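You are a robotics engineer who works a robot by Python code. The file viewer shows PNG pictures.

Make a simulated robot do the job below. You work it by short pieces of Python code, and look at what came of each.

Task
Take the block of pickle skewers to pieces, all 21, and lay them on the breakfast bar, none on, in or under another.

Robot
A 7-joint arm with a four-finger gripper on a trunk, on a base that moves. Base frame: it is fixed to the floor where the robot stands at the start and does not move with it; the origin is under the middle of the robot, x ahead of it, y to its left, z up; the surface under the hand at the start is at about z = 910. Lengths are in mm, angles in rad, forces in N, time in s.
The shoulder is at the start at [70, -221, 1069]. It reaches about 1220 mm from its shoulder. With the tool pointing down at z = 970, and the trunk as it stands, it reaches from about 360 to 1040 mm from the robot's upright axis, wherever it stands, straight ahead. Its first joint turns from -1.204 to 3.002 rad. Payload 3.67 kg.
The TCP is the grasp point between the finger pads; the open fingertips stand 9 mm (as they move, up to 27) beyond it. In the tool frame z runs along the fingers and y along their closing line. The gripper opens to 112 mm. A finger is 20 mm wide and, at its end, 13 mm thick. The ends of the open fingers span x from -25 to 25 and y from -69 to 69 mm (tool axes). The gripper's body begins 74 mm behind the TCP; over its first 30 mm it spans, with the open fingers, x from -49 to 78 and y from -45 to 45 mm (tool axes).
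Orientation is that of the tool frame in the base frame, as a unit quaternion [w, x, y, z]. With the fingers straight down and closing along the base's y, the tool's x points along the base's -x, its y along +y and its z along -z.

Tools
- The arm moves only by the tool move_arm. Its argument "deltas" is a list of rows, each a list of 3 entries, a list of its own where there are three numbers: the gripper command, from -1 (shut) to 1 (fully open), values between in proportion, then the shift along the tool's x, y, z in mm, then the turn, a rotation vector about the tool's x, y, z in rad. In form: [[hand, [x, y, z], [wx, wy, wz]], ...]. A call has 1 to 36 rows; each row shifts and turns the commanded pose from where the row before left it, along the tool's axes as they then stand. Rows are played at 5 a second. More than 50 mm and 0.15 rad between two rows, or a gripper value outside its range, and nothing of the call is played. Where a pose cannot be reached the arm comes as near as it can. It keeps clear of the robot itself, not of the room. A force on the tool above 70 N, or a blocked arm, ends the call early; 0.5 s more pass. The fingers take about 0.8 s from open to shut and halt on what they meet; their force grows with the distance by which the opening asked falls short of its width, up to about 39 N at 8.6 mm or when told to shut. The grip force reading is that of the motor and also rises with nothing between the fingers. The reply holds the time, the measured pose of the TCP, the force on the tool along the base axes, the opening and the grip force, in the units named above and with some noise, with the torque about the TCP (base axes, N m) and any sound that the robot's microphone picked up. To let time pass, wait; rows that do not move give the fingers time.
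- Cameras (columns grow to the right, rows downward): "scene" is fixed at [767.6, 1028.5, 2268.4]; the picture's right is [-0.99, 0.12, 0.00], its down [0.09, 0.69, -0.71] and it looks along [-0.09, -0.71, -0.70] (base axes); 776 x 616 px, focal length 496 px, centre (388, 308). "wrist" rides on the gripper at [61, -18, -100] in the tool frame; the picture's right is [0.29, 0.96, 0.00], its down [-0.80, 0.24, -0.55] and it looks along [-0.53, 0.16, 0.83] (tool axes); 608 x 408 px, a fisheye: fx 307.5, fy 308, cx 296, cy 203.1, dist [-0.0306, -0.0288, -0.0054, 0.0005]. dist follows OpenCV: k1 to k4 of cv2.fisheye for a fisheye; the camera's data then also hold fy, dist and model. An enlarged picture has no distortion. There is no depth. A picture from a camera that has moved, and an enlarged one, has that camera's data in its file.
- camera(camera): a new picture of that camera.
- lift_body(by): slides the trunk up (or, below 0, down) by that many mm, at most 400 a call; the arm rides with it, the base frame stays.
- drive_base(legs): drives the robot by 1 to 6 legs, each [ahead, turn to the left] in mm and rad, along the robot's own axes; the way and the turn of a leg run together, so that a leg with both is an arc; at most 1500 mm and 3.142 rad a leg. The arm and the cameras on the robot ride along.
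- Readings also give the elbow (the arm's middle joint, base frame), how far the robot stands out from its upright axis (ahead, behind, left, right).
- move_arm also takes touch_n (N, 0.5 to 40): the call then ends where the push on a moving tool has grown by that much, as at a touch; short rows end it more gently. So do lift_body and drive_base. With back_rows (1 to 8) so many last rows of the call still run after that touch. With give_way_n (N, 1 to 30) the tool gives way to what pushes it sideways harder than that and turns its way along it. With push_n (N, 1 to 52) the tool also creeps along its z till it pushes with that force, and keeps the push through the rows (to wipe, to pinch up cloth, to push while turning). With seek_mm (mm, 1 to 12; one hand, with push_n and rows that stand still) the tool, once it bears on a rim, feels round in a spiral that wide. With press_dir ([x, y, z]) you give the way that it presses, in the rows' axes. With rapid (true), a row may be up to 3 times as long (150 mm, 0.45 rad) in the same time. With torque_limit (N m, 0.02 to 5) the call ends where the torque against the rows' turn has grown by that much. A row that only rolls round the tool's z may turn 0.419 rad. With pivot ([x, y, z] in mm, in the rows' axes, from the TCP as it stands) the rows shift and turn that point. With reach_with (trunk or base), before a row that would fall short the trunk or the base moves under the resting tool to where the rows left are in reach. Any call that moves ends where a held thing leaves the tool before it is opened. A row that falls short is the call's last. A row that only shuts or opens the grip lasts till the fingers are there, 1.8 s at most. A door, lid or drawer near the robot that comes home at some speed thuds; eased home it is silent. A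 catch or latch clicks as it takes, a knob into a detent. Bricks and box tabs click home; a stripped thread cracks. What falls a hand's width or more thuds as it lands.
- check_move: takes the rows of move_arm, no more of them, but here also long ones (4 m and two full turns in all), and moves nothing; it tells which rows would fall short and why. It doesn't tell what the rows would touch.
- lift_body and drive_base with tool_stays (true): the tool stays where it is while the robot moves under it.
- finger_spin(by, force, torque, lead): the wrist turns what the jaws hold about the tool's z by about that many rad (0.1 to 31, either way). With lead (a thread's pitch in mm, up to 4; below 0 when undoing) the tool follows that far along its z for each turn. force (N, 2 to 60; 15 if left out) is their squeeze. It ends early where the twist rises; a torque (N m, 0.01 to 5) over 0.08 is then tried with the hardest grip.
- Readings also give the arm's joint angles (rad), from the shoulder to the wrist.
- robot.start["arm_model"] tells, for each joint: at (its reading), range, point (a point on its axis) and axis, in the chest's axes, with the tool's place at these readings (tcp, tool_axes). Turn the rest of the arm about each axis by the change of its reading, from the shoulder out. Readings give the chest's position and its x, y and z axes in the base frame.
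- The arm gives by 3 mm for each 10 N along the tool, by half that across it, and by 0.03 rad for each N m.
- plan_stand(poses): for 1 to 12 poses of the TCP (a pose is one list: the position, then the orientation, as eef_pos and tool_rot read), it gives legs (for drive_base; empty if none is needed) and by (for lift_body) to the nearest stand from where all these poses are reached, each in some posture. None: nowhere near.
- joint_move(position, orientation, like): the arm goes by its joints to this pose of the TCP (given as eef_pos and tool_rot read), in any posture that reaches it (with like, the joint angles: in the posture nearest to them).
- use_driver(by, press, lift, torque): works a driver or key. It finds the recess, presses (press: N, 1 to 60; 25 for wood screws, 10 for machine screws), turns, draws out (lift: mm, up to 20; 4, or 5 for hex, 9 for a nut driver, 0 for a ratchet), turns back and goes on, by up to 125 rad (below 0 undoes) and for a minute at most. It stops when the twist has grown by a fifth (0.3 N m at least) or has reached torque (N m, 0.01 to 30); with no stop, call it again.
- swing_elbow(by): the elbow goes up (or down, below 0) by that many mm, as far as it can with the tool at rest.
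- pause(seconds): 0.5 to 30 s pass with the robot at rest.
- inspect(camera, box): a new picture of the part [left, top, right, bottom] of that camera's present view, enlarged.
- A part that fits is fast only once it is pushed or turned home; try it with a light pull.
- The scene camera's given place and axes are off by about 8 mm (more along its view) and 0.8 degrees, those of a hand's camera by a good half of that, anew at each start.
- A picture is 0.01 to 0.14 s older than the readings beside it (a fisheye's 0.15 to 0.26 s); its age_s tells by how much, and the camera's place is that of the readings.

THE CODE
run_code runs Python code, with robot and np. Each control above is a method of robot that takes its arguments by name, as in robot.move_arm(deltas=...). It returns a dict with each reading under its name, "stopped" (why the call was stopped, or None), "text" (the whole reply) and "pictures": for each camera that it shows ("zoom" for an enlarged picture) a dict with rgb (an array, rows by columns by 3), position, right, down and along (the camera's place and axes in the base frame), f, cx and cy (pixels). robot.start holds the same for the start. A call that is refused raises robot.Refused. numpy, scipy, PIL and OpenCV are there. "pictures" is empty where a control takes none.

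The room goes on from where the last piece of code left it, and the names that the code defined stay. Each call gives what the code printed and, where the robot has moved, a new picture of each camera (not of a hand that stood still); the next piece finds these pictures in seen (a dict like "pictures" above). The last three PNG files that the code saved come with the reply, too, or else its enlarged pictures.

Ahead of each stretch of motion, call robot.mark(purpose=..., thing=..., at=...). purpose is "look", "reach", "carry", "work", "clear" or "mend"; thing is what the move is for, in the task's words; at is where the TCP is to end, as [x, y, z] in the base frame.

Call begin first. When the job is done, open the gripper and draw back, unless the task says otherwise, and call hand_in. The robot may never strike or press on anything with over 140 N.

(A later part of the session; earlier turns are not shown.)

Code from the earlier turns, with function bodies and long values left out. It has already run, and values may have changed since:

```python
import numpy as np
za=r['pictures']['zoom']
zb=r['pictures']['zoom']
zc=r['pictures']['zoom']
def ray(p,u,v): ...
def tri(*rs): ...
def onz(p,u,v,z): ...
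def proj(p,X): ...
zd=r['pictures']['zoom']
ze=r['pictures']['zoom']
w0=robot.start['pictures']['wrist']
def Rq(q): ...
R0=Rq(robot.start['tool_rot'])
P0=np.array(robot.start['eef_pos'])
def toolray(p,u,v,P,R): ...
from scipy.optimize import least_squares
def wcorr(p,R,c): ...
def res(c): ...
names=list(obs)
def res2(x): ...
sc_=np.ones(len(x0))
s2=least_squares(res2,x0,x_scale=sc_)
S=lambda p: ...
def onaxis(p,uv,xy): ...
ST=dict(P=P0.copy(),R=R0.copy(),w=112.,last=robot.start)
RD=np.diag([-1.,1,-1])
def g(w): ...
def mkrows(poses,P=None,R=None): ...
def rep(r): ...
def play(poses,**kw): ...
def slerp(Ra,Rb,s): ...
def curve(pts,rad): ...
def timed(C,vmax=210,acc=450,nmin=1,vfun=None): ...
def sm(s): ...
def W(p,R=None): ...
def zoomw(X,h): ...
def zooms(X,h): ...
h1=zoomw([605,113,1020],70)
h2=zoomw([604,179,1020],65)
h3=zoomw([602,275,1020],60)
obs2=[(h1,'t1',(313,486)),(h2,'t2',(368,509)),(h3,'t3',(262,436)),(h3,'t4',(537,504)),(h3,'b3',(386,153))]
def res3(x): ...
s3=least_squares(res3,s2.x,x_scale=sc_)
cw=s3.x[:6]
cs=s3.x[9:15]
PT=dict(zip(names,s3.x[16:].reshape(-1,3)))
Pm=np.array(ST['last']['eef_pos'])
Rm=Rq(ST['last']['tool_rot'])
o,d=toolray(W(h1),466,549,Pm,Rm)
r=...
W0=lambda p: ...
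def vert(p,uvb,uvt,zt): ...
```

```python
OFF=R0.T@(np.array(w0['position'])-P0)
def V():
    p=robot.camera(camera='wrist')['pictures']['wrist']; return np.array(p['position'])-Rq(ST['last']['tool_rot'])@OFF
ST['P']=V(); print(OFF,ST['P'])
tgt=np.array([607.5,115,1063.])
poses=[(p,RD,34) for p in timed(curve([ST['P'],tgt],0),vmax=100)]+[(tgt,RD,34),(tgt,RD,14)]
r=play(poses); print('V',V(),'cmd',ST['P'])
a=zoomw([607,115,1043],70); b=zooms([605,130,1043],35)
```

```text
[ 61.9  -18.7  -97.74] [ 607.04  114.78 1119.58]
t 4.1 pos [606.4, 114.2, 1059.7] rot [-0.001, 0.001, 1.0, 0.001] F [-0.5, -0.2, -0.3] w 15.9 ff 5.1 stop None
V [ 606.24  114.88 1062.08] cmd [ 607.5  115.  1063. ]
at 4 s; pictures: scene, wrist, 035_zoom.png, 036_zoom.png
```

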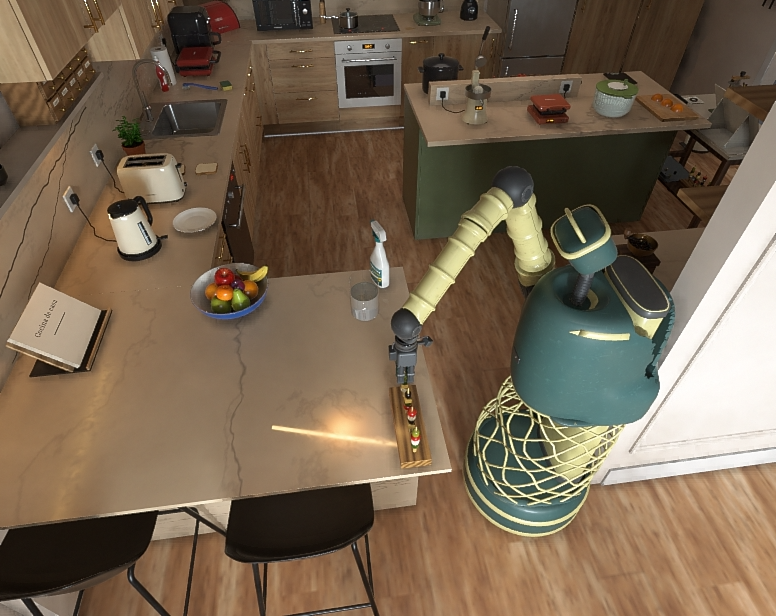

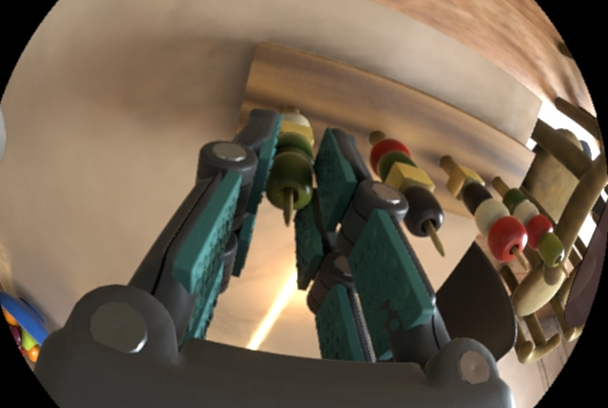

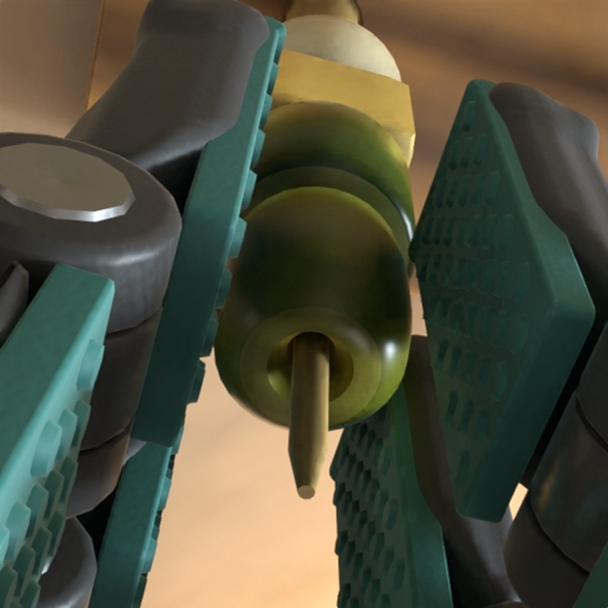

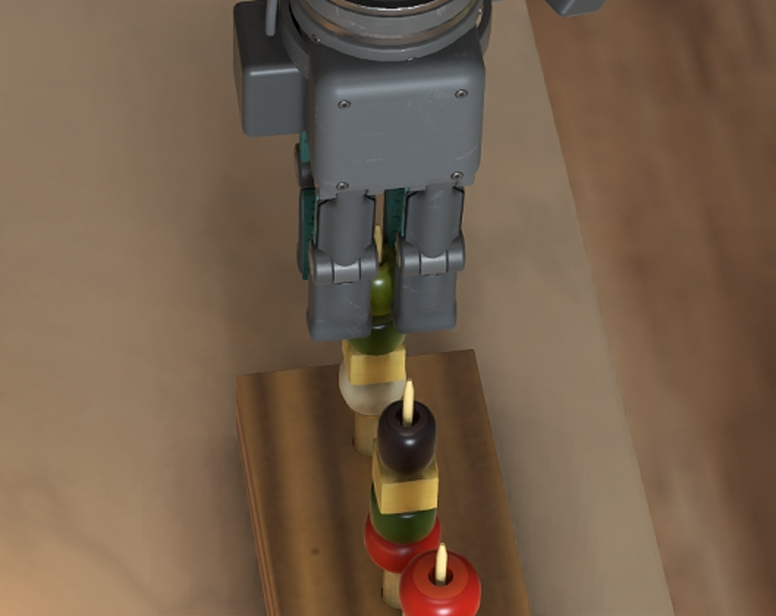

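```python
def vf(p): 
    return 110 if (abs(p[0]-606)<12 and p[2]<1110) else 230
dst=np.array([885,70,952.])
robot.mark(purpose='carry',thing='green olive',at=[885,70,945])
P=ST['P']
C=curve([P,[P[0],P[1],1145],[P[0]+90,P[1]+(dst[1]-P[1])*.3,1145],dst+[0,0,60],dst],[30,60,50])
poses=[(p,RD,14) for p in timed(C,vmax=230,acc=600,vfun=vf)]
print(len(poses))
r=play(poses); print('V',V(),'cmd',ST['P'])
a=zoomw(V()-[0,0,20],70); b=zooms(V()-[0,0,20],25)
```

```text
14
t 7.8 pos [883.4, 69.4, 951.0] rot [-0.001, 0.001, 1.0, 0.001] F [0.0, -0.5, -0.6] w 15.9 ff 4.6 stop None
V [884.24  69.88 950.68] cmd [885.  70. 952.]
at 8 s; pictures: scene, wrist, 042_zoom.png, 044_zoom.png
```

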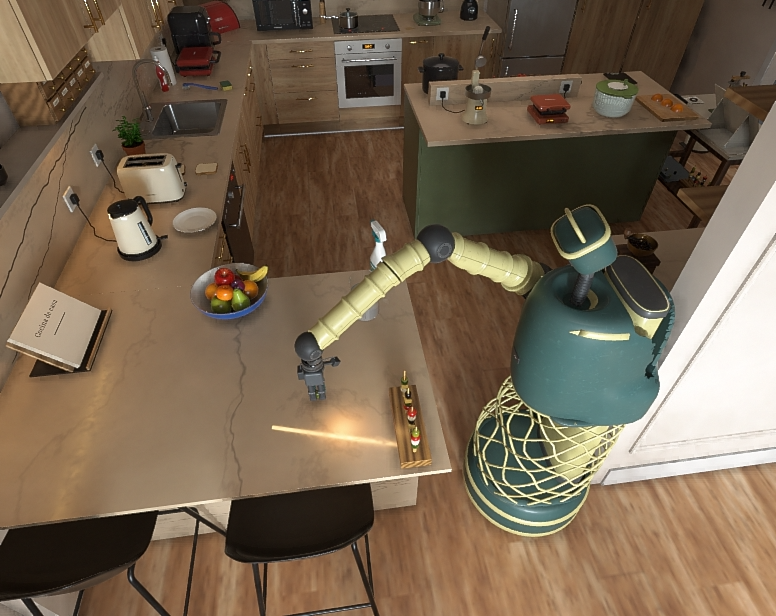

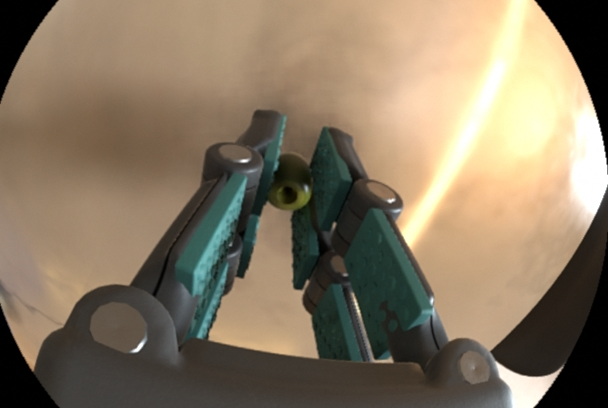

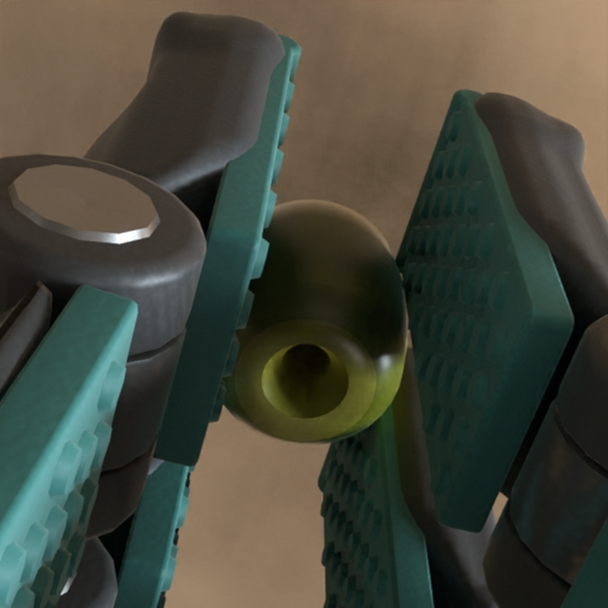

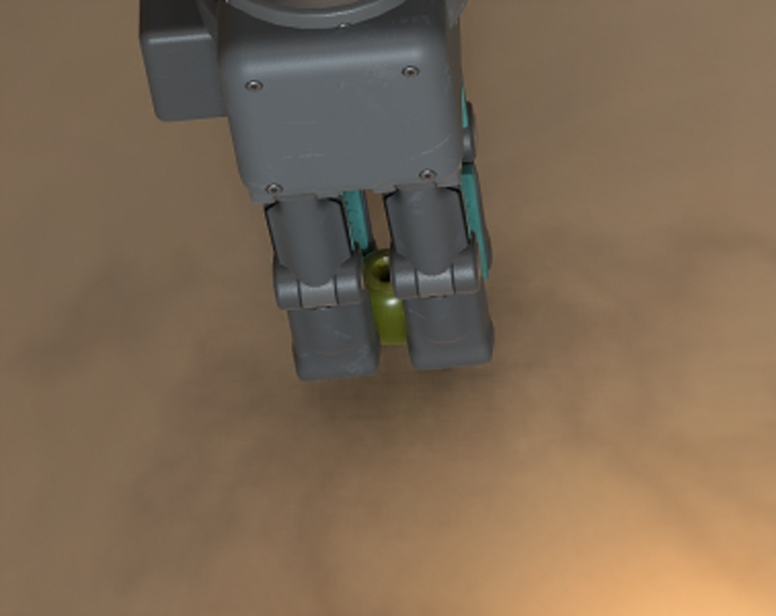

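```python
P=ST['P'].copy()
r=play([(P-[0,0,1.5*k],RD,14) for k in range(1,9)],touch_n=2.0); print('V',V(),'cmd',ST['P']); print(r['text'])
a=zoomw(V()-[0,0,20],70); b=zooms(V()-[0,0,20],25)
```

```text
t 10.2 pos [883.0, 69.1, 940.5] rot [-0.001, 0.001, 1.0, 0.001] F [-0.4, 0.4, 1.0] w 15.9 ff 4.9 stop stopped in row 8: the force on the tool changed by as much as was asked; the commanded pose now lies on the row's line, as far along as the tool got
V [882.64  69.38 942.18] cmd [883.   69.1 940.5]
time_s: 10.2
eef_pos: [883.0, 69.1, 940.5]
tool_rot: [-0.001, 0.001, 1.0, 0.001]
contact_force: [-0.4, 0.4, 1.0]
wrist_torque: [0.01, 0.0, 0.03]
grip_width: 15.9
finger_force: 4.9
joint angles: [2.246, -0.162, 0.379, 1.194, -0.223, -1.068, 0.473]
elbow: [491.8, -124.6, 1362.2]
joints allow a turn about the tool's z of: [1.047, -3.84]
trunk travel left (down, up): [-517.0, 323.0]
robot x, y, heading: [4.3, 1.7, -0.001]
stands out: [949.0, 280.0, 300.0, 300.0]
chest position: [-0.7, 0.1, 1070.3]
chest axes: [[1.0, 0.0, -0.0002], [0.0, 1.0, 0.0001], [0.0002, -0.0001, 1.0]]
stopped in row 8: the force on the tool changed by as much as was asked; the commanded pose now lies on the row's line, as far along as the tool got
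at 10 s; pictures: scene, wrist, 050_zoom.png, 052_zoom.png
```

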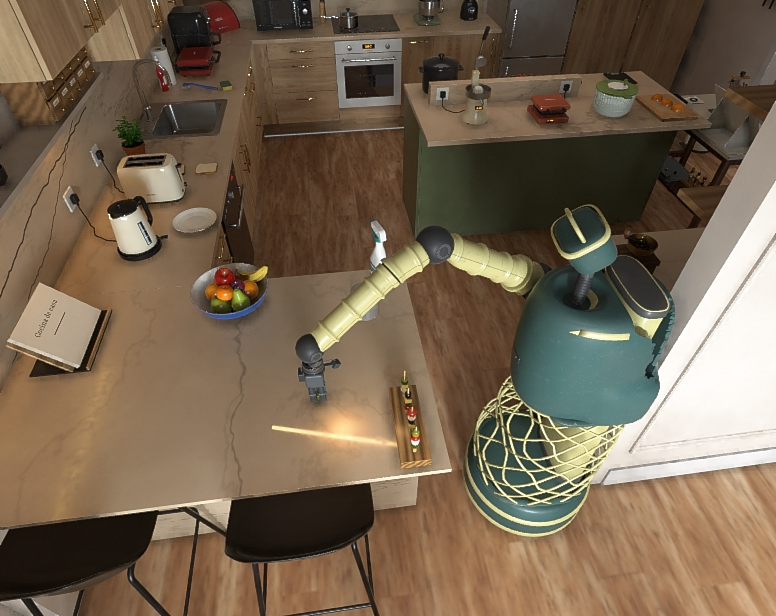

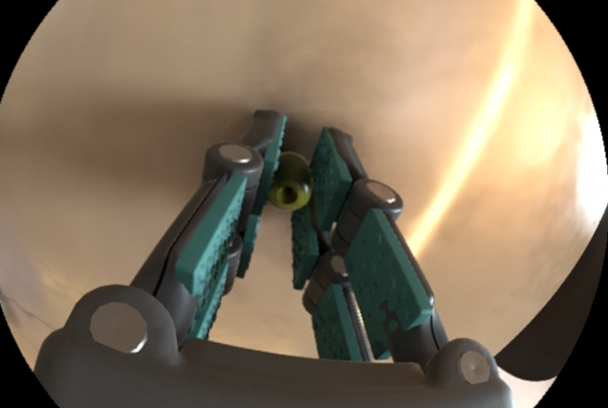

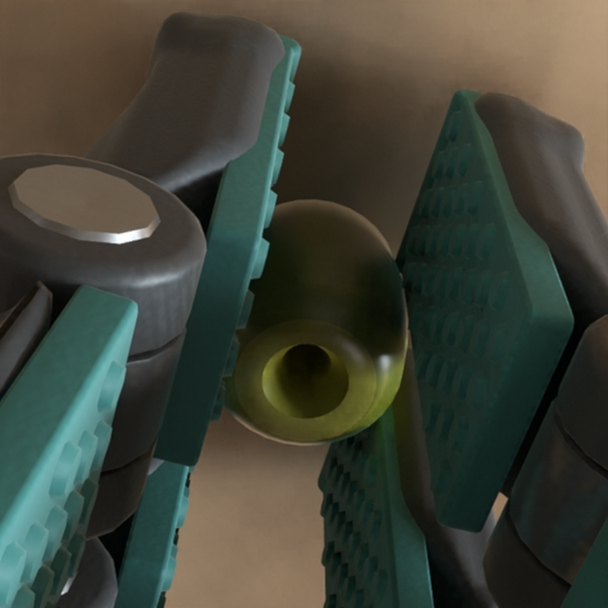

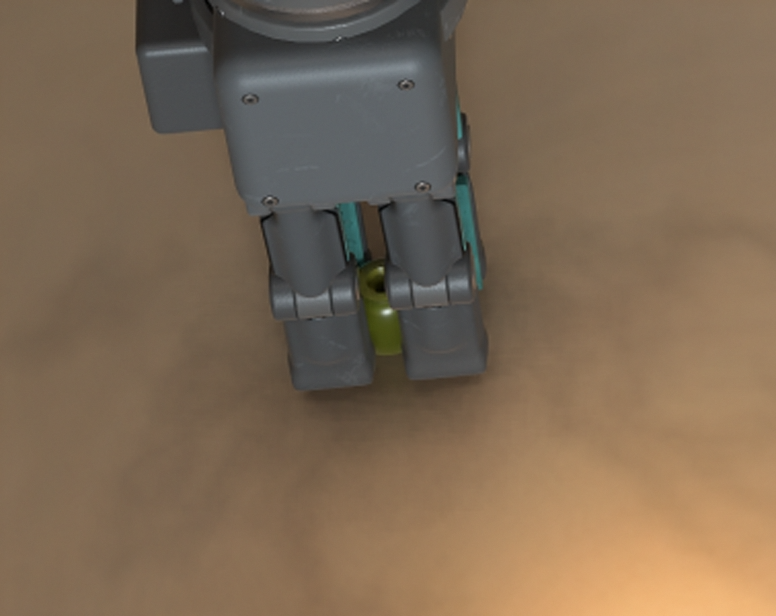

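```python
ST['P']=np.array([885,70,942.5]); ST['R']=RD.copy()
BIAS=np.array([1.0,0.8,1.8])
def play(poses,**kw):
    P0_=ST['P'].copy()
    r=robot.move_arm(deltas=mkrows(poses),**kw)
    ST['last']=r; ST['w']=poses[-1][2]
    if r['stopped'] and 'as much as was asked' in r['stopped']:
        d=np.array(poses[-1][0])-P0_; d/=np.linalg.norm(d)
        m=.5*(np.array(r['eef_pos'])+BIAS)+.5*(V()+[1,0.3,0.8])
        ST['P']=P0_+d*((m-P0_)@d); ST['R']=poses[-1][1]
    elif r['stopped']:
        ST['P']=np.array(r['eef_pos'],float)+BIAS;ST['R']=Rq(r['tool_rot']); rep(r); print(r['text']); raise RuntimeError('stopped')
    else: ST['P']=np.array(poses[-1][0],float);ST['R']=poses[-1][1]
    rep(r); return r
SK={1:np.array([607.7,115.3]),2:np.array([606.6,181.0]),3:np.array([605.5,246.9]),4:np.array([604.3,312.9])}
STACK={1:[('green olive',1030),('gherkin slice',1013),('cheese cube',995),('pearl onion',975)],
2:[('black olive',1030),('cheese cube',1012),('gherkin slice',995),('tomato',975)],
3:[('tomato',1037),('pearl onion',1017),('black olive',993),('cheese cube',975)],
4:[('green olive',1032),('tomato',1012),('pearl onion',992),('gherkin slice',975)]}
KIND={'green olive':(34,13.5,33),'black olive':(34,13.5,33),'gherkin slice':(37,17,31),'cheese cube':(36,15,31),'pearl onion':(38,18,31.5),'tomato':(40,21,31.5)}
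ZT=910.5
def place_of(k,l): return np.array([885-52*l,70+65*(k-1)],float)
def reach(k,l,close=True,dz=0):
    nm,zb_=STACK[k][l]; wo,wc,h=KIND[nm]
    tgt=np.r_[SK[k],zb_+h+dz]; P=ST['P'].copy()
    robot.mark(purpose='clear',thing=ST.get('held','piece'),at=list(P+[0,0,40]))
    play([(P,RD,wo)])
    robot.mark(purpose='reach',thing=f'{nm} on skewer {k}',at=list(tgt))
    s=95/(P[0]-tgt[0]); 
    pts=[P,P+[0,0,75],[tgt[0]+95,tgt[1]+(P[1]-tgt[1])*s,1140],[tgt[0],tgt[1],1140],tgt] if s<.6 else [P,[P[0],P[1],1140],[tgt[0],tgt[1],1140],tgt]
    C=curve(pts,[55,70,32] if s<.6 else [130,32])
    ps=timed(C,vmax=230,acc=600,vfun=vf)
    poses=[(p,RD,wo) for p in ps]+[(tgt,RD,wo)]
    if close: poses+=[(tgt,RD,wc)]
    ST['held']=nm; ST['h']=h+dz
    return play(poses)
def carry(k,l):
    nm,zb_=STACK[k][l]; wc=ST['w']; P=ST['P'].copy(); h=P[2]-zb_
    dst=np.r_[place_of(k,l),ZT+h+4]
    robot.mark(purpose='carry',thing=nm,at=list(dst-[0,0,4]))
    s=95/(dst[0]-P[0])
    pts=[P,[P[0],P[1],1145],[P[0]+95,P[1]+(dst[1]-P[1])*s,1145],dst+[0,0,70],dst] if s<.6 else [P,[P[0],P[1],1145],[dst[0],dst[1],1145],dst]
    C=curve(pts,[30,70,50] if s<.6 else [30,130])
    w0_=ST['last']['grip_width']
    r=play([(p,RD,wc) for p in timed(C,vmax=230,acc=600,vfun=vf)])
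    if abs(r['grip_width']-w0_)>1.2: raise RuntimeError('grip changed')
    r=play([(dst-[0,0,1.5*j],RD,wc) for j in range(1,6)],touch_n=2.0)
    print('set down at',ST['P'],'table',ST['P'][2]-h)
def look(k=None):
    global a,b
    a=zoomw(ST['P']-[0,0,20],75); b=zooms([745,170,960],62)
ST['held']='green olive'
reach(2,0); look()
```

```text
t 10.8 pos [883.2, 68.9, 940.1] rot [-0.001, 0.001, 1.0, 0.001] F [0.3, -1.3, 0.2] w 33.5 ff 0.1 stop None
t 14.4 pos [605.0, 178.4, 1061.2] rot [-0.001, 0.001, 1.0, 0.001] F [0.4, -0.3, -0.1] w 15.8 ff 7.4 stop None
at 14 s; pictures: scene, wrist, 057_zoom.png, 058_zoom.png
```

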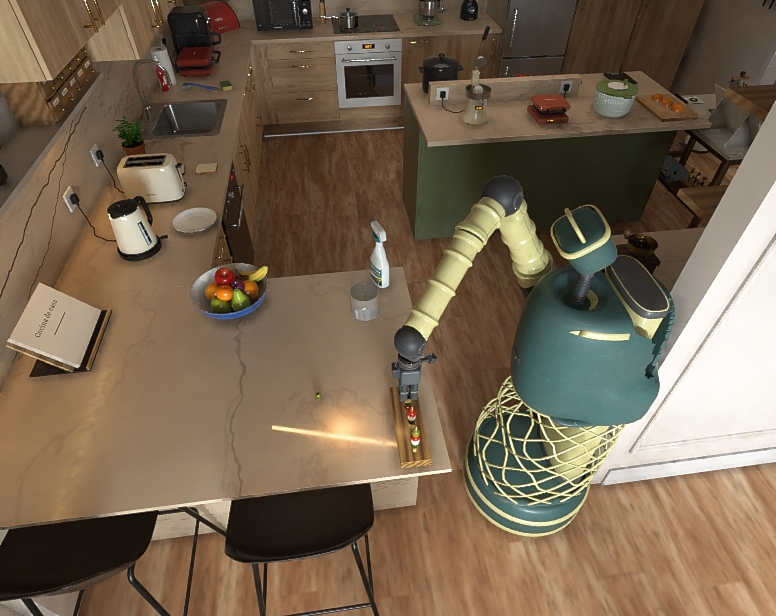

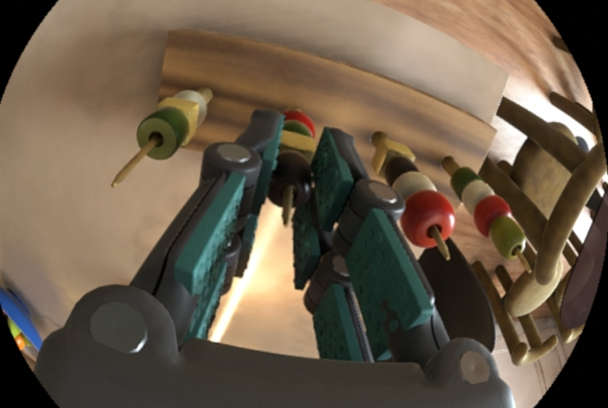

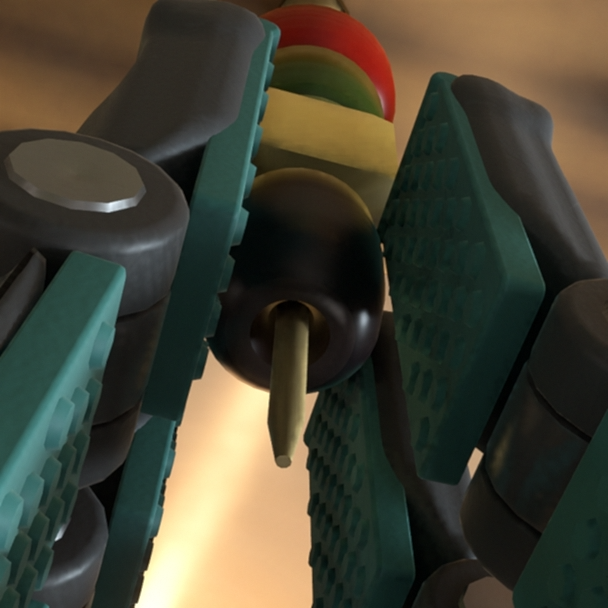

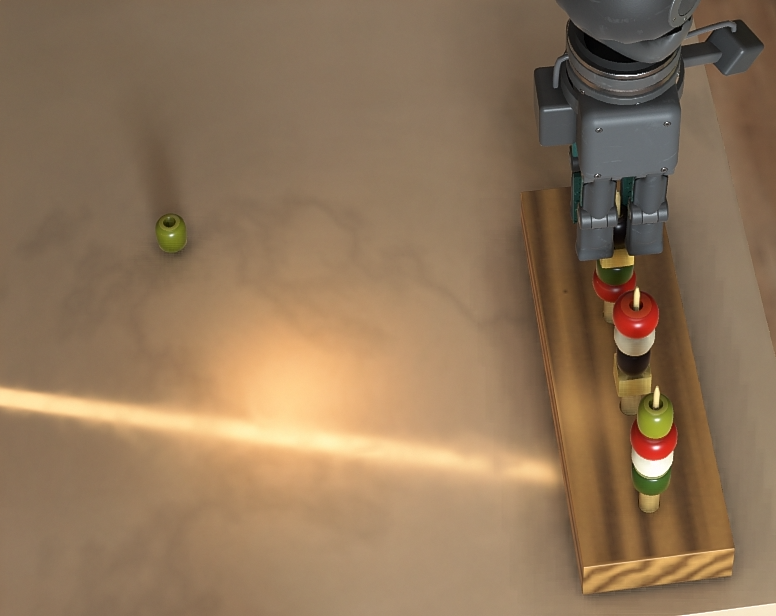

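```python
def tipoff(p,uv):
    R=p['R']; o,d=ray(wcorr(p,R,cw),*uv); Vv=np.array(p['position'])-R@OFF
    o=o-Vv; X=o+d*((1075.3-ST['P'][2]+.7)-o[2])/d[2]; return X
print('tip rel TCP',tipoff(a,(284,461)))
carry(2,0); reach(3,0); look()
```

```text
tip rel TCP [-0.6  -0.23 13.  ]
t 17.6 pos [883.7, 133.8, 943.4] rot [-0.002, 0.001, 1.0, 0.0] F [0.5, -0.3, -0.7] w 15.8 ff 7.2 stop None
t 18.9 pos [883.5, 133.5, 940.8] rot [-0.001, 0.001, 1.0, 0.0] F [0.0, 0.4, 1.3] w 15.8 ff 7.6 stop stopped in row 4: the force on the tool changed by as much as was asked; the commanded pose now lies on the row's line, as far along as the tool got
set down at [885.   135.   943.12] table 910.1193768754861
t 19.5 pos [883.9, 133.8, 940.6] rot [-0.001, 0.001, 1.0, 0.0] F [0.0, -0.4, -0.7] w 39.7 ff 0.1 stop None
t 24.1 pos [602.9, 244.8, 1066.5] rot [-0.002, 0.001, 1.0, 0.0] F [-0.1, -0.3, 0.3] w 21.8 ff 25.9 stop None
at 24 s; pictures: scene, wrist, 066_zoom.png, 067_zoom.png
```

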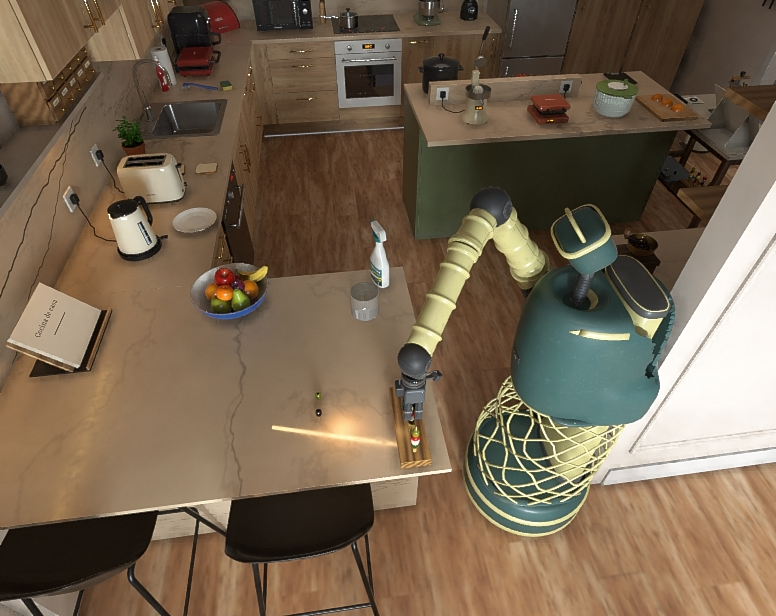

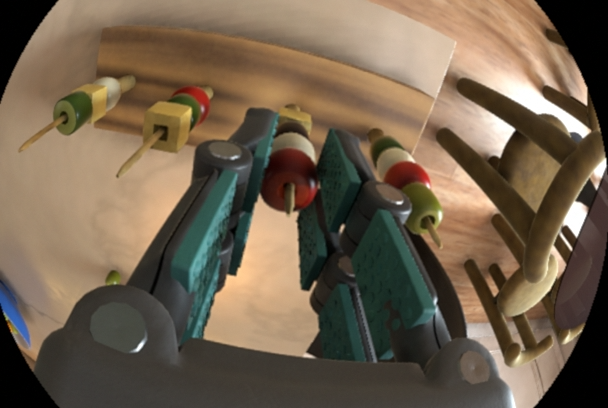

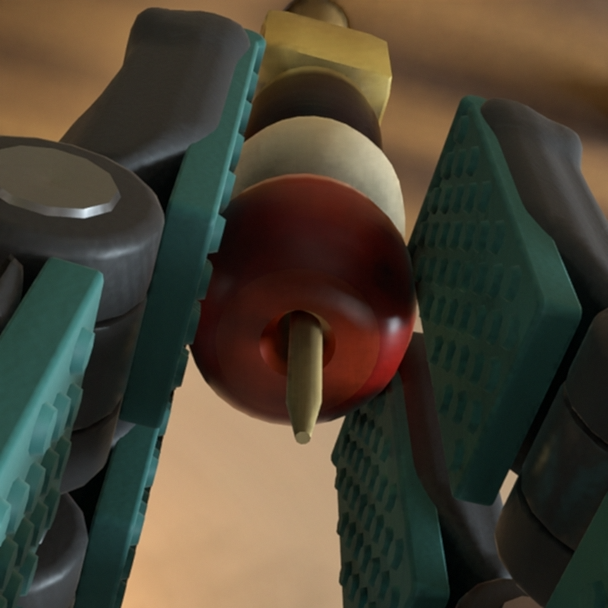

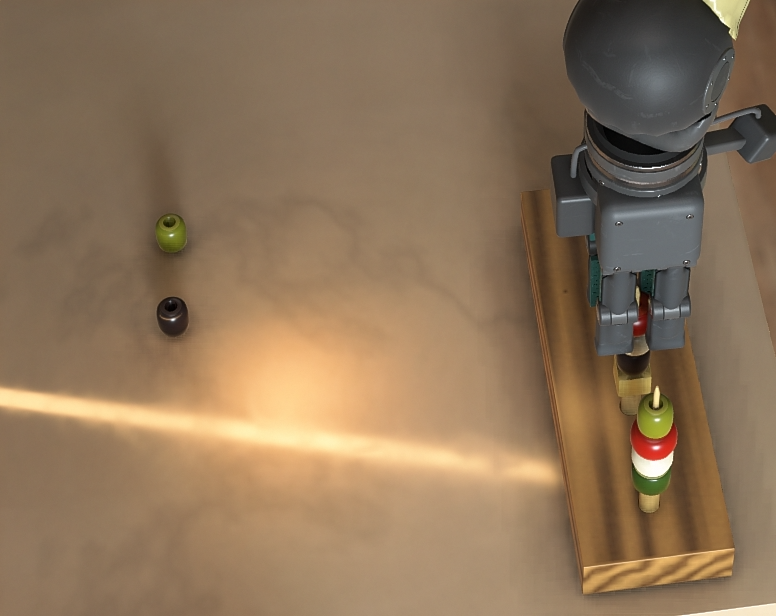

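```python
print('tip rel TCP',tipoff(a,(303,437)),V(),ST['P'])
KIND['tomato']=(40,22,31.5)
carry(3,0); reach(4,0); look()
```

```text
tip rel TCP [-0.97  0.72  7.5 ] [ 604.75  245.58 1066.62] [ 605.5  246.9 1068.5]
t 27.4 pos [880.5, 198.6, 944.7] rot [-0.001, 0.001, 1.0, -0.001] F [0.7, -0.4, 0.5] w 22.4 ff 5.1 stop None
t 28.9 pos [883.3, 199.3, 938.9] rot [-0.001, 0.001, 1.0, -0.001] F [0.5, 0.0, -0.4] w 22.4 ff 4.6 stop stopped in row 5: the force on the tool changed by as much as was asked; the commanded pose now lies on the row's line, as far along as the tool got
set down at [885.  200.  940.8] table 909.3008320681504
t 29.5 pos [883.5, 199.3, 938.6] rot [-0.001, 0.001, 1.0, 0.0] F [0.3, -0.1, -0.6] w 34.1 ff 0.0 stop None
t 33.2 pos [603.0, 312.6, 1062.9] rot [-0.001, 0.001, 1.0, -0.001] F [0.5, -0.4, -0.2] w 16.9 ff 8.1 stop None
at 33 s; pictures: scene, wrist, 076_zoom.png, 077_zoom.png
```

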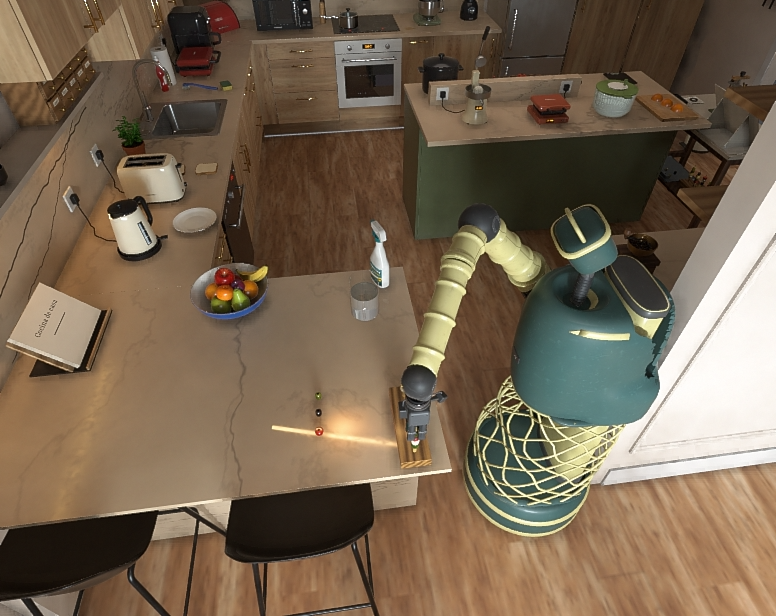

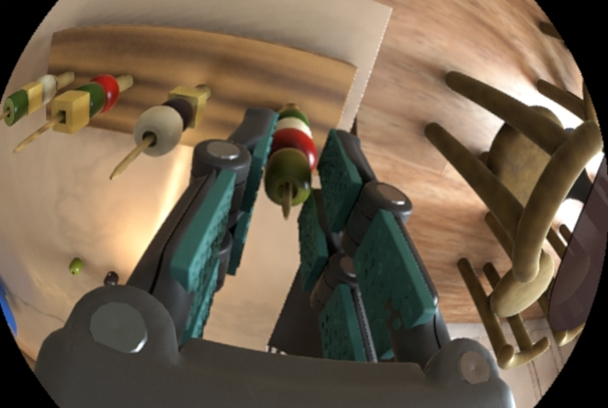

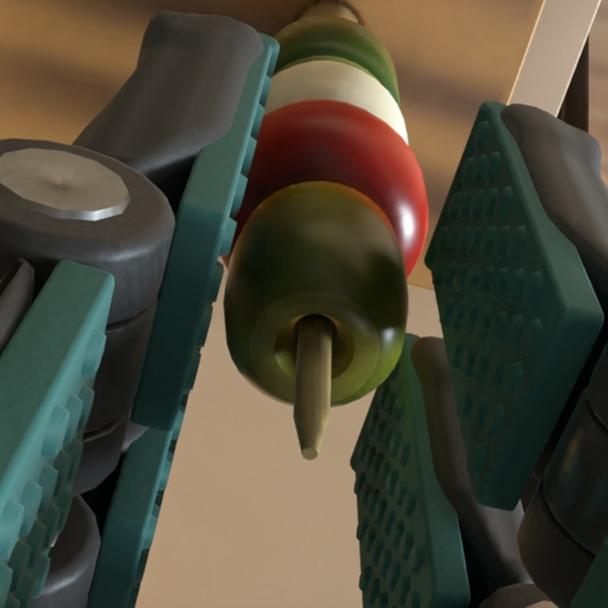

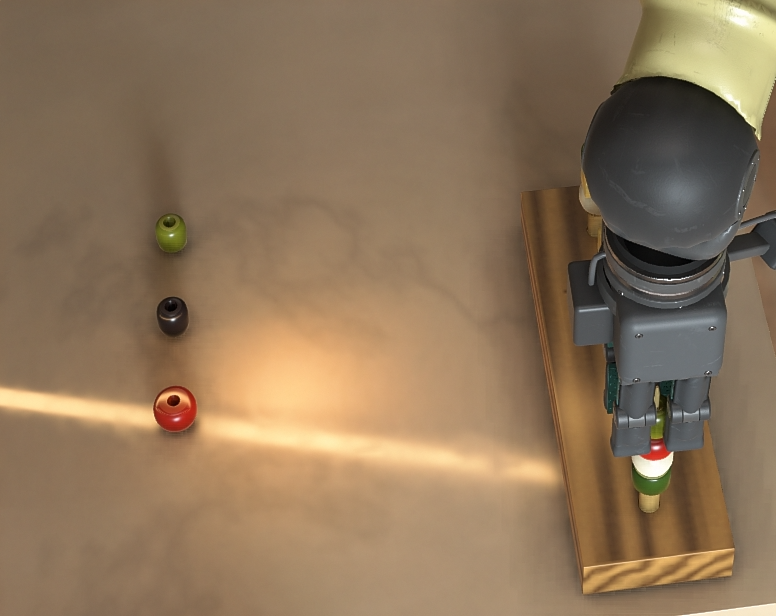

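```python
print('tip rel TCP',tipoff(a,(310,453)),V(),ST['P'])
KIND['tomato']=(40,20.3,31.5); KIND['pearl onion']=(38,17.3,31.5); ZT=910
def reach(k,l,close=True,dz=0):
    nm,zb_=STACK[k][l]; wo,wc,h=KIND[nm]
    tgt=np.r_[SK[k],zb_+h+dz]; P=ST['P'].copy()
    robot.mark(purpose='clear',thing=ST.get('held','piece'),at=list(P))
    play([(P,RD,wo)])
    robot.mark(purpose='reach',thing=f'{nm} on skewer {k}',at=list(tgt))
    s=95/(P[0]-tgt[0]); 
    pts=[P,P+[0,0,75],[tgt[0]+95,tgt[1]+(P[1]-tgt[1])*s,1140],[tgt[0],tgt[1],1140],tgt] if s<.6 else [P,[P[0],P[1],1140],[tgt[0],tgt[1],1140],tgt]
    C=curve(pts,[55,70,32] if s<.6 else [130,32])
    ps=timed(C,vmax=230,acc=600,vfun=vf)
    poses=[(p,RD,wo) for p in ps]+[(tgt,RD,wo)]
    if close: poses+=[(tgt,RD,wc),(tgt,RD,wc)]
    ST['held']=nm; ST['h']=h+dz
    return play(poses)
def carry(k,l):
    nm,zb_=STACK[k][l]; wc=ST['w']; P=ST['P'].copy(); h=P[2]-zb_
    dst=np.r_[place_of(k,l),ZT+h+4]
    robot.mark(purpose='carry',thing=nm,at=list(dst-[0,0,4]))
    s=95/(dst[0]-P[0])
    pts=[P,[P[0],P[1],1145],[P[0]+95,P[1]+(dst[1]-P[1])*s,1145],dst+[0,0,70],dst] if s<.6 else [P,[P[0],P[1],1145],[dst[0],dst[1],1145],dst]
    C=curve(pts,[30,70,50] if s<.6 else [30,130])
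    r=play([(p,RD,wc) for p in timed(C,vmax=230,acc=600,vfun=vf)])
    if r['finger_force']<1.5: raise RuntimeError('grip changed')
    r=play([(dst-[0,0,1.5*j],RD,wc) for j in range(1,6)],touch_n=2.0)
    print('set down at',ST['P'],'table',ST['P'][2]-h)
carry(4,0); reach(1,1); look()
```

```text
tip rel TCP [-2.03 -0.26 11.  ] [ 602.94  312.99 1064.4 ] [ 604.3  312.9 1065. ]
t 36.5 pos [885.1, 264.0, 945.9] rot [-0.001, 0.001, 1.0, -0.001] F [-0.4, 0.1, 0.6] w 16.9 ff 7.9 stop None
t 38.1 pos [883.1, 265.1, 941.5] rot [-0.001, 0.001, 1.0, 0.0] F [0.2, 0.5, 1.5] w 16.9 ff 7.3 stop stopped in row 5: the force on the tool changed by as much as was asked; the commanded pose now lies on the row's line, as far along as the tool got
set down at [885.   265.   943.42] table 910.419376875486
t 38.8 pos [883.3, 264.4, 939.8] rot [-0.001, 0.001, 1.0, 0.0] F [-0.2, -0.7, 0.0] w 36.7 ff 0.0 stop None
t 42.7 pos [604.8, 113.5, 1040.8] rot [-0.002, 0.001, 1.0, -0.001] F [0.0, 0.8, -0.7] w 19.1 ff 5.8 stop None
at 43 s; pictures: scene, wrist, 086_zoom.png, 087_zoom.png
```

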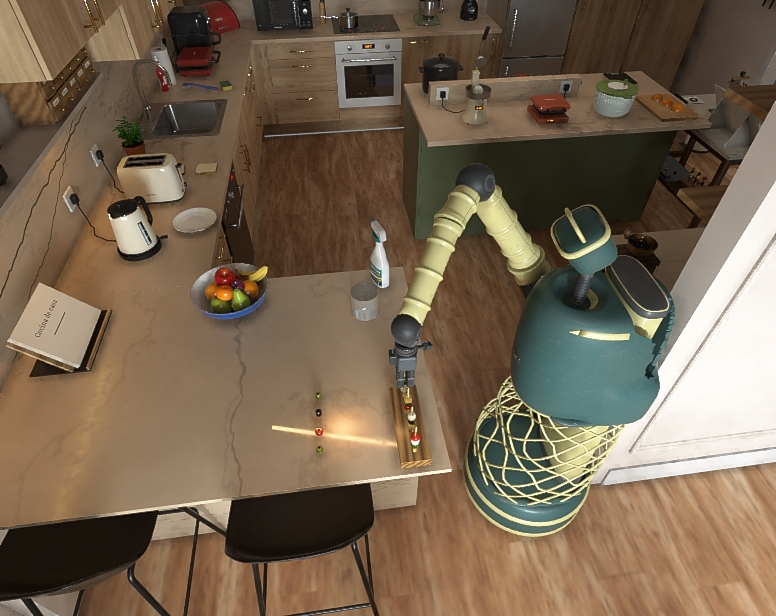

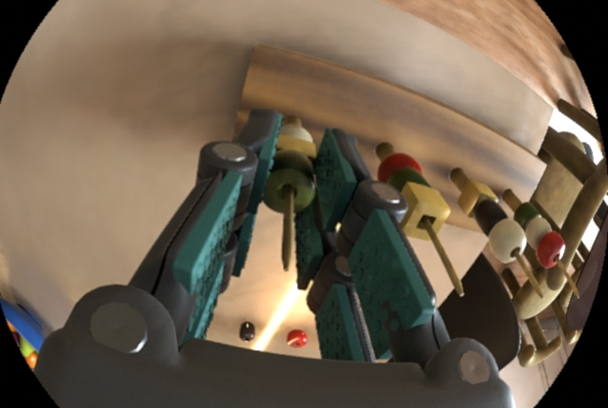

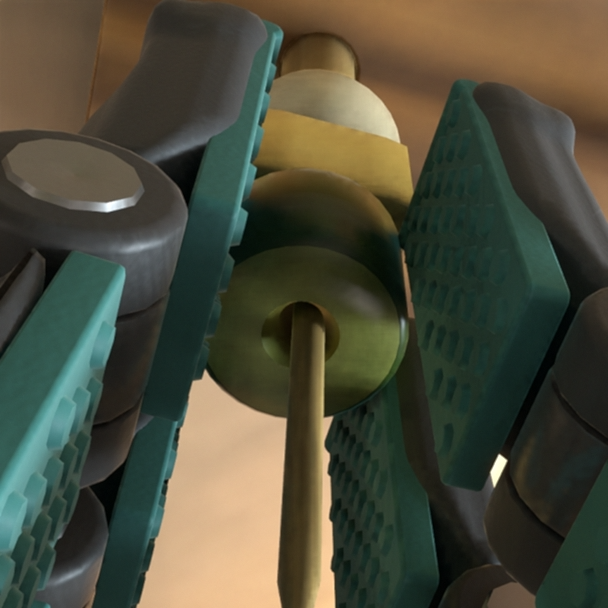

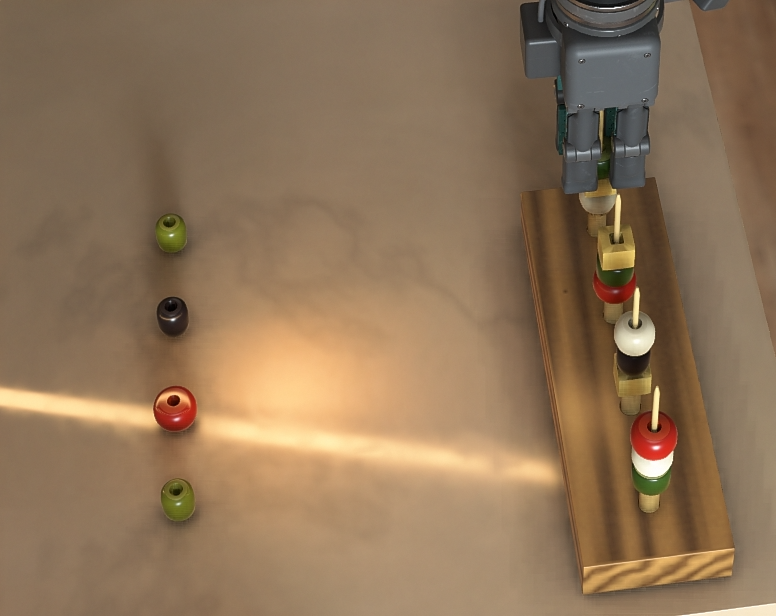

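```python
wp=dict(seen['wrist']);wp['R']=a['R']
def handpos(p,tips):
    q=wcorr(p,p['R'],cw); rs=[(PT['t%d'%k],ray(q,*uv)[1]) for k,uv in tips.items()]
    C,e=tri(*rs); return C-p['R']@(OFF+cw[:3]),e
print(handpos(wp,{1:(287,269),2:(463,295),3:(543,297),4:(579,297)}),V(),ST['P'])
carry(1,1); reach(2,1); look()
```

```text
(array([ 607.97,  114.2 , 1041.98]), [0.2, 0.2, 0.5, 0.5]) [ 605.55  113.89 1042.38] [ 607.7  115.3 1044. ]
t 45.9 pos [832.1, 68.5, 940.8] rot [-0.002, 0.001, 1.0, -0.001] F [0.1, 0.1, 0.4] w 19.1 ff 6.3 stop None
t 47.3 pos [831.9, 68.4, 937.0] rot [-0.002, 0.001, 1.0, -0.001] F [-0.8, 0.0, 0.6] w 19.1 ff 6.6 stop stopped in row 5: the force on the tool changed by as much as was asked; the commanded pose now lies on the row's line, as far along as the tool got
set down at [833.    70.   939.14] table 908.139207187248
t 47.9 pos [830.6, 69.1, 938.1] rot [-0.001, 0.001, 1.0, 0.0] F [0.2, -0.3, 1.1] w 35.3 ff 0.1 stop None
t 51.8 pos [605.1, 179.7, 1041.2] rot [-0.002, 0.001, 1.0, -0.001] F [0.1, -0.2, -0.1] w 19.6 ff 16.6 stop None
at 52 s; pictures: scene, wrist, 096_zoom.png, 097_zoom.png
```

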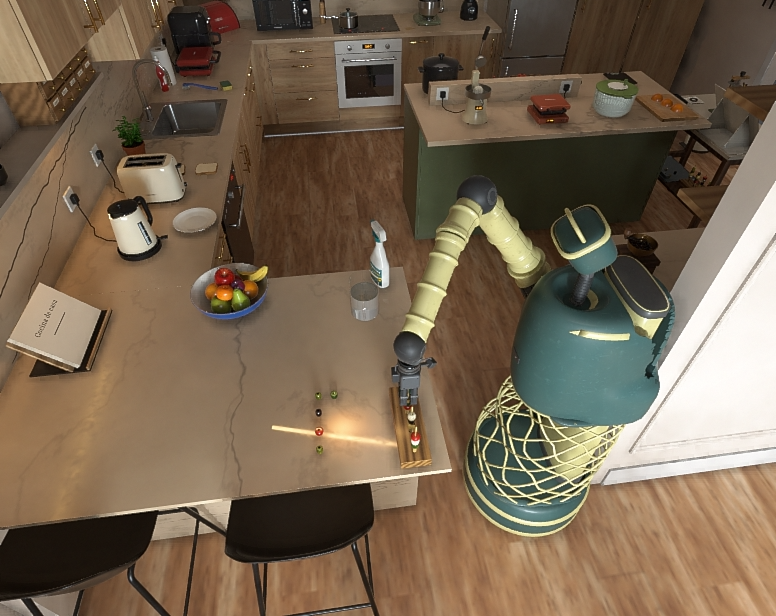

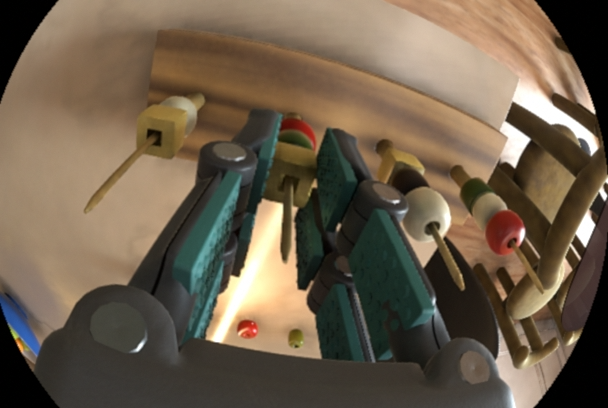

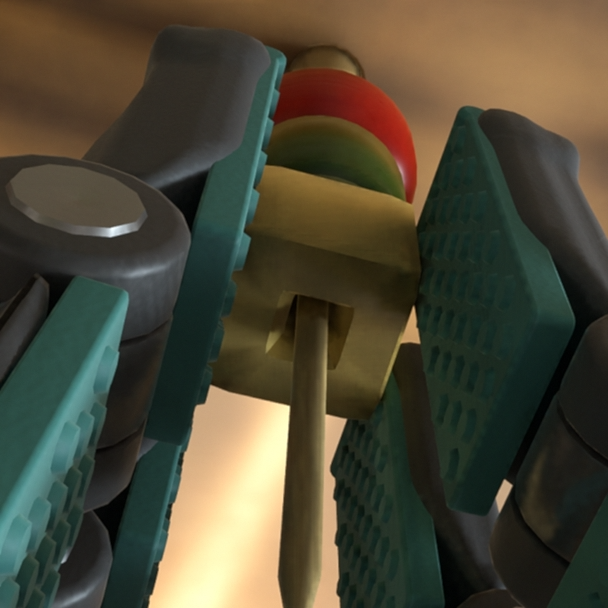

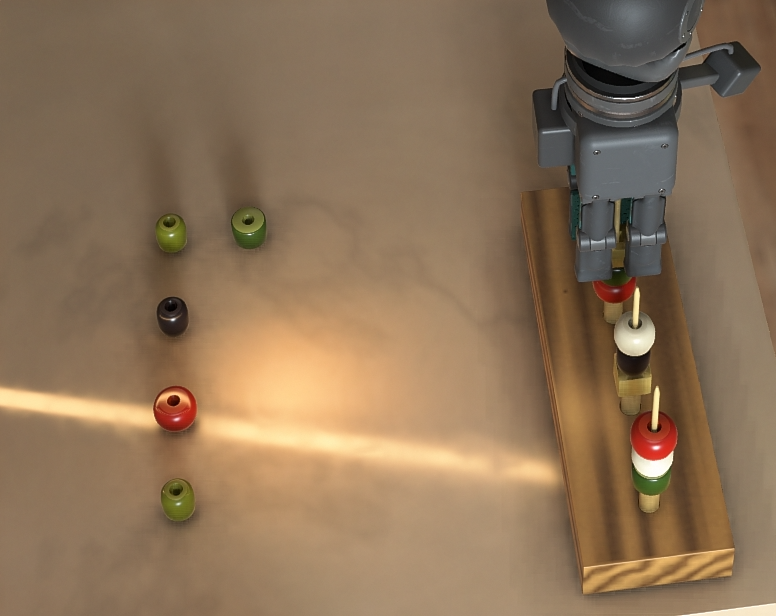

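```python
KIND['cheese cube']=(36,16.5,31)
def carry(k,l):
    nm,zb_=STACK[k][l]; wc=ST['w']; P=ST['P'].copy(); h=P[2]-zb_
    if ST['last']['finger_force']<2.5: raise RuntimeError('no grip')
    dst=np.r_[place_of(k,l),ZT+h+3]
    robot.mark(purpose='carry',thing=nm,at=list(dst-[0,0,3]))
    s=95/(dst[0]-P[0])
    pts=[P,[P[0],P[1],1145],[P[0]+95,P[1]+(dst[1]-P[1])*s,1145],dst+[0,0,70],dst] if s<.6 else [P,[P[0],P[1],1145],[dst[0],dst[1],1145],dst]
    C=curve(pts,[30,70,50] if s<.6 else [30,130])
    r=play([(p,RD,wc) for p in timed(C,vmax=230,acc=600,vfun=vf)])
    if r['finger_force']<1.5: raise RuntimeError('grip changed')
    r=play([(dst-[0,0,1.5*j],RD,wc) for j in range(1,7)],touch_n=2.0)
    print('set down at',ST['P'],'table',ST['P'][2]-h)
    if not r['stopped'] or abs(ST['P'][2]-h-909.5)>2.8: raise RuntimeError('check set down')
carry(2,1); reach(3,1); carry(3,1); reach(4,1); look()
```

```text
t 55.1 pos [830.8, 135.0, 941.5] rot [-0.002, 0.001, 1.0, -0.001] F [-0.6, -0.8, -0.3] w 19.6 ff 16.3 stop None
t 56.2 pos [831.1, 134.6, 940.8] rot [-0.002, 0.001, 1.0, -0.001] F [0.9, -0.3, 0.8] w 19.6 ff 16.4 stop stopped in row 3: the force on the tool changed by as much as was asked; the commanded pose now lies on the row's line, as far along as the tool got
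set down at [833.   135.   943.49] table 912.4892071872479
Traceback (most recent call last):
  File "code21", line 15, in <module>
    carry(2,1); reach(3,1); carry(3,1); reach(4,1); look()
    ~~~~~^^^^^
  File "code21", line 14, in carry
    if not r['stopped'] or abs(ST['P'][2]-h-909.5)>2.8: raise RuntimeError('check set down')
                                                        ^^^^^^^^^^^^^^^^^^^^^^^^^^^^^^^^^^^^
RuntimeError: check set down
at 56 s; pictures: scene, wrist
```

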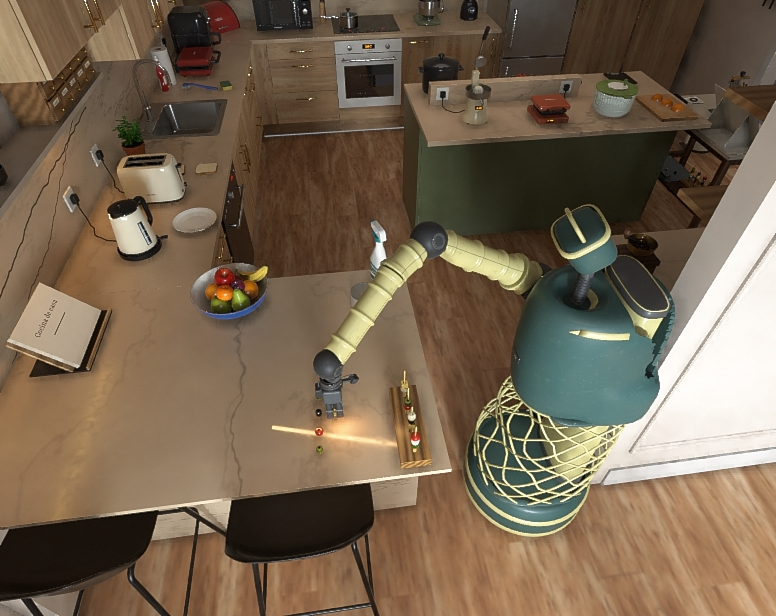

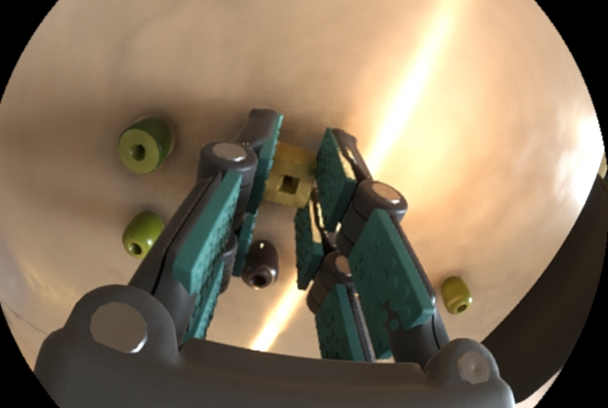

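```python
def carry(k,l):
    nm,zb_=STACK[k][l]; wc=ST['w']; P=ST['P'].copy(); h=P[2]-zb_
    if ST['last']['finger_force']<2.5: raise RuntimeError('no grip')
    dst=np.r_[place_of(k,l),ZT+h+4]
    robot.mark(purpose='carry',thing=nm,at=list(dst-[0,0,4]))
    s=95/(dst[0]-P[0])
    pts=[P,[P[0],P[1],1145],[P[0]+95,P[1]+(dst[1]-P[1])*s,1145],dst+[0,0,70],dst] if s<.6 else [P,[P[0],P[1],1145],[dst[0],dst[1],1145],dst]
    C=curve(pts,[30,70,50] if s<.6 else [30,130])
    r=play([(p,RD,wc) for p in timed(C,vmax=230,acc=600,vfun=vf)])
    if r['finger_force']<1.5: raise RuntimeError('grip changed')
    r=play([(dst-[0,0,1.5*j],RD,wc) for j in range(1,8)],touch_n=2.0)
    print('set down at',ST['P'],'table',ST['P'][2]-h)
    if not r['stopped'] or abs(ST['P'][2]-h-910)>4: raise RuntimeError('check set down')
def reach(k,l,close=True,dz=0):
    nm,zb_=STACK[k][l]; wo,wc,h=KIND[nm]
    tgt=np.r_[SK[k],zb_+h+dz]; P=ST['P'].copy()
    robot.mark(purpose='clear',thing=ST.get('held','piece'),at=list(P))
    r=play([(P,RD,wo)])
    P[2]=.5*P[2]+.25*(r['eef_pos'][2]+BIAS[2])+.25*(V()[2]+.8); ST['P']=P.copy()
    robot.mark(purpose='reach',thing=f'{nm} on skewer {k}',at=list(tgt))
    s=95/(P[0]-tgt[0]); 
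    pts=[P,P+[0,0,75],[tgt[0]+95,tgt[1]+(P[1]-tgt[1])*s,1140],[tgt[0],tgt[1],1140],tgt] if s<.6 else [P,[P[0],P[1],1140],[tgt[0],tgt[1],1140],tgt]
    C=curve(pts,[55,70,32] if s<.6 else [130,32])
    ps=timed(C,vmax=230,acc=600,vfun=vf)
    poses=[(p,RD,wo) for p in ps]+[(tgt,RD,wo)]
    if close: poses+=[(tgt,RD,wc),(tgt,RD,wc)]
    ST['held']=nm; ST['h']=h+dz
    return play(poses)
reach(3,1); carry(3,1); reach(4,1); look()
```

```text
t 56.7 pos [831.0, 134.2, 941.0] rot [-0.002, 0.001, 1.0, -0.001] F [0.3, -0.5, -0.2] w 37.7 ff 0.0 stop None
t 61.0 pos [602.7, 246.5, 1046.5] rot [-0.002, 0.001, 1.0, -0.001] F [0.6, 0.8, -0.2] w 20.4 ff 10.2 stop None
t 64.3 pos [831.4, 199.5, 944.5] rot [-0.002, 0.001, 1.0, -0.001] F [1.2, 0.4, -0.6] w 20.4 ff 9.5 stop None
t 65.7 pos [831.9, 199.8, 940.3] rot [-0.002, 0.001, 1.0, -0.001] F [0.9, 0.1, 0.5] w 20.4 ff 10.0 stop stopped in row 5: the force on the tool changed by as much as was asked; the commanded pose now lies on the row's line, as far along as the tool got
set down at [833.   200.   942.29] table 910.7892071872479
t 66.3 pos [832.1, 199.7, 940.0] rot [-0.002, 0.001, 1.0, -0.001] F [0.5, 0.4, 0.8] w 40.6 ff 0.0 stop None
t 70.2 pos [602.5, 310.7, 1039.3] rot [-0.002, 0.001, 1.0, -0.001] F [-0.5, 0.8, 0.0] w 22.2 ff 5.2 stop None
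at 70 s; pictures: scene, wrist, 113_zoom.png, 114_zoom.png
```

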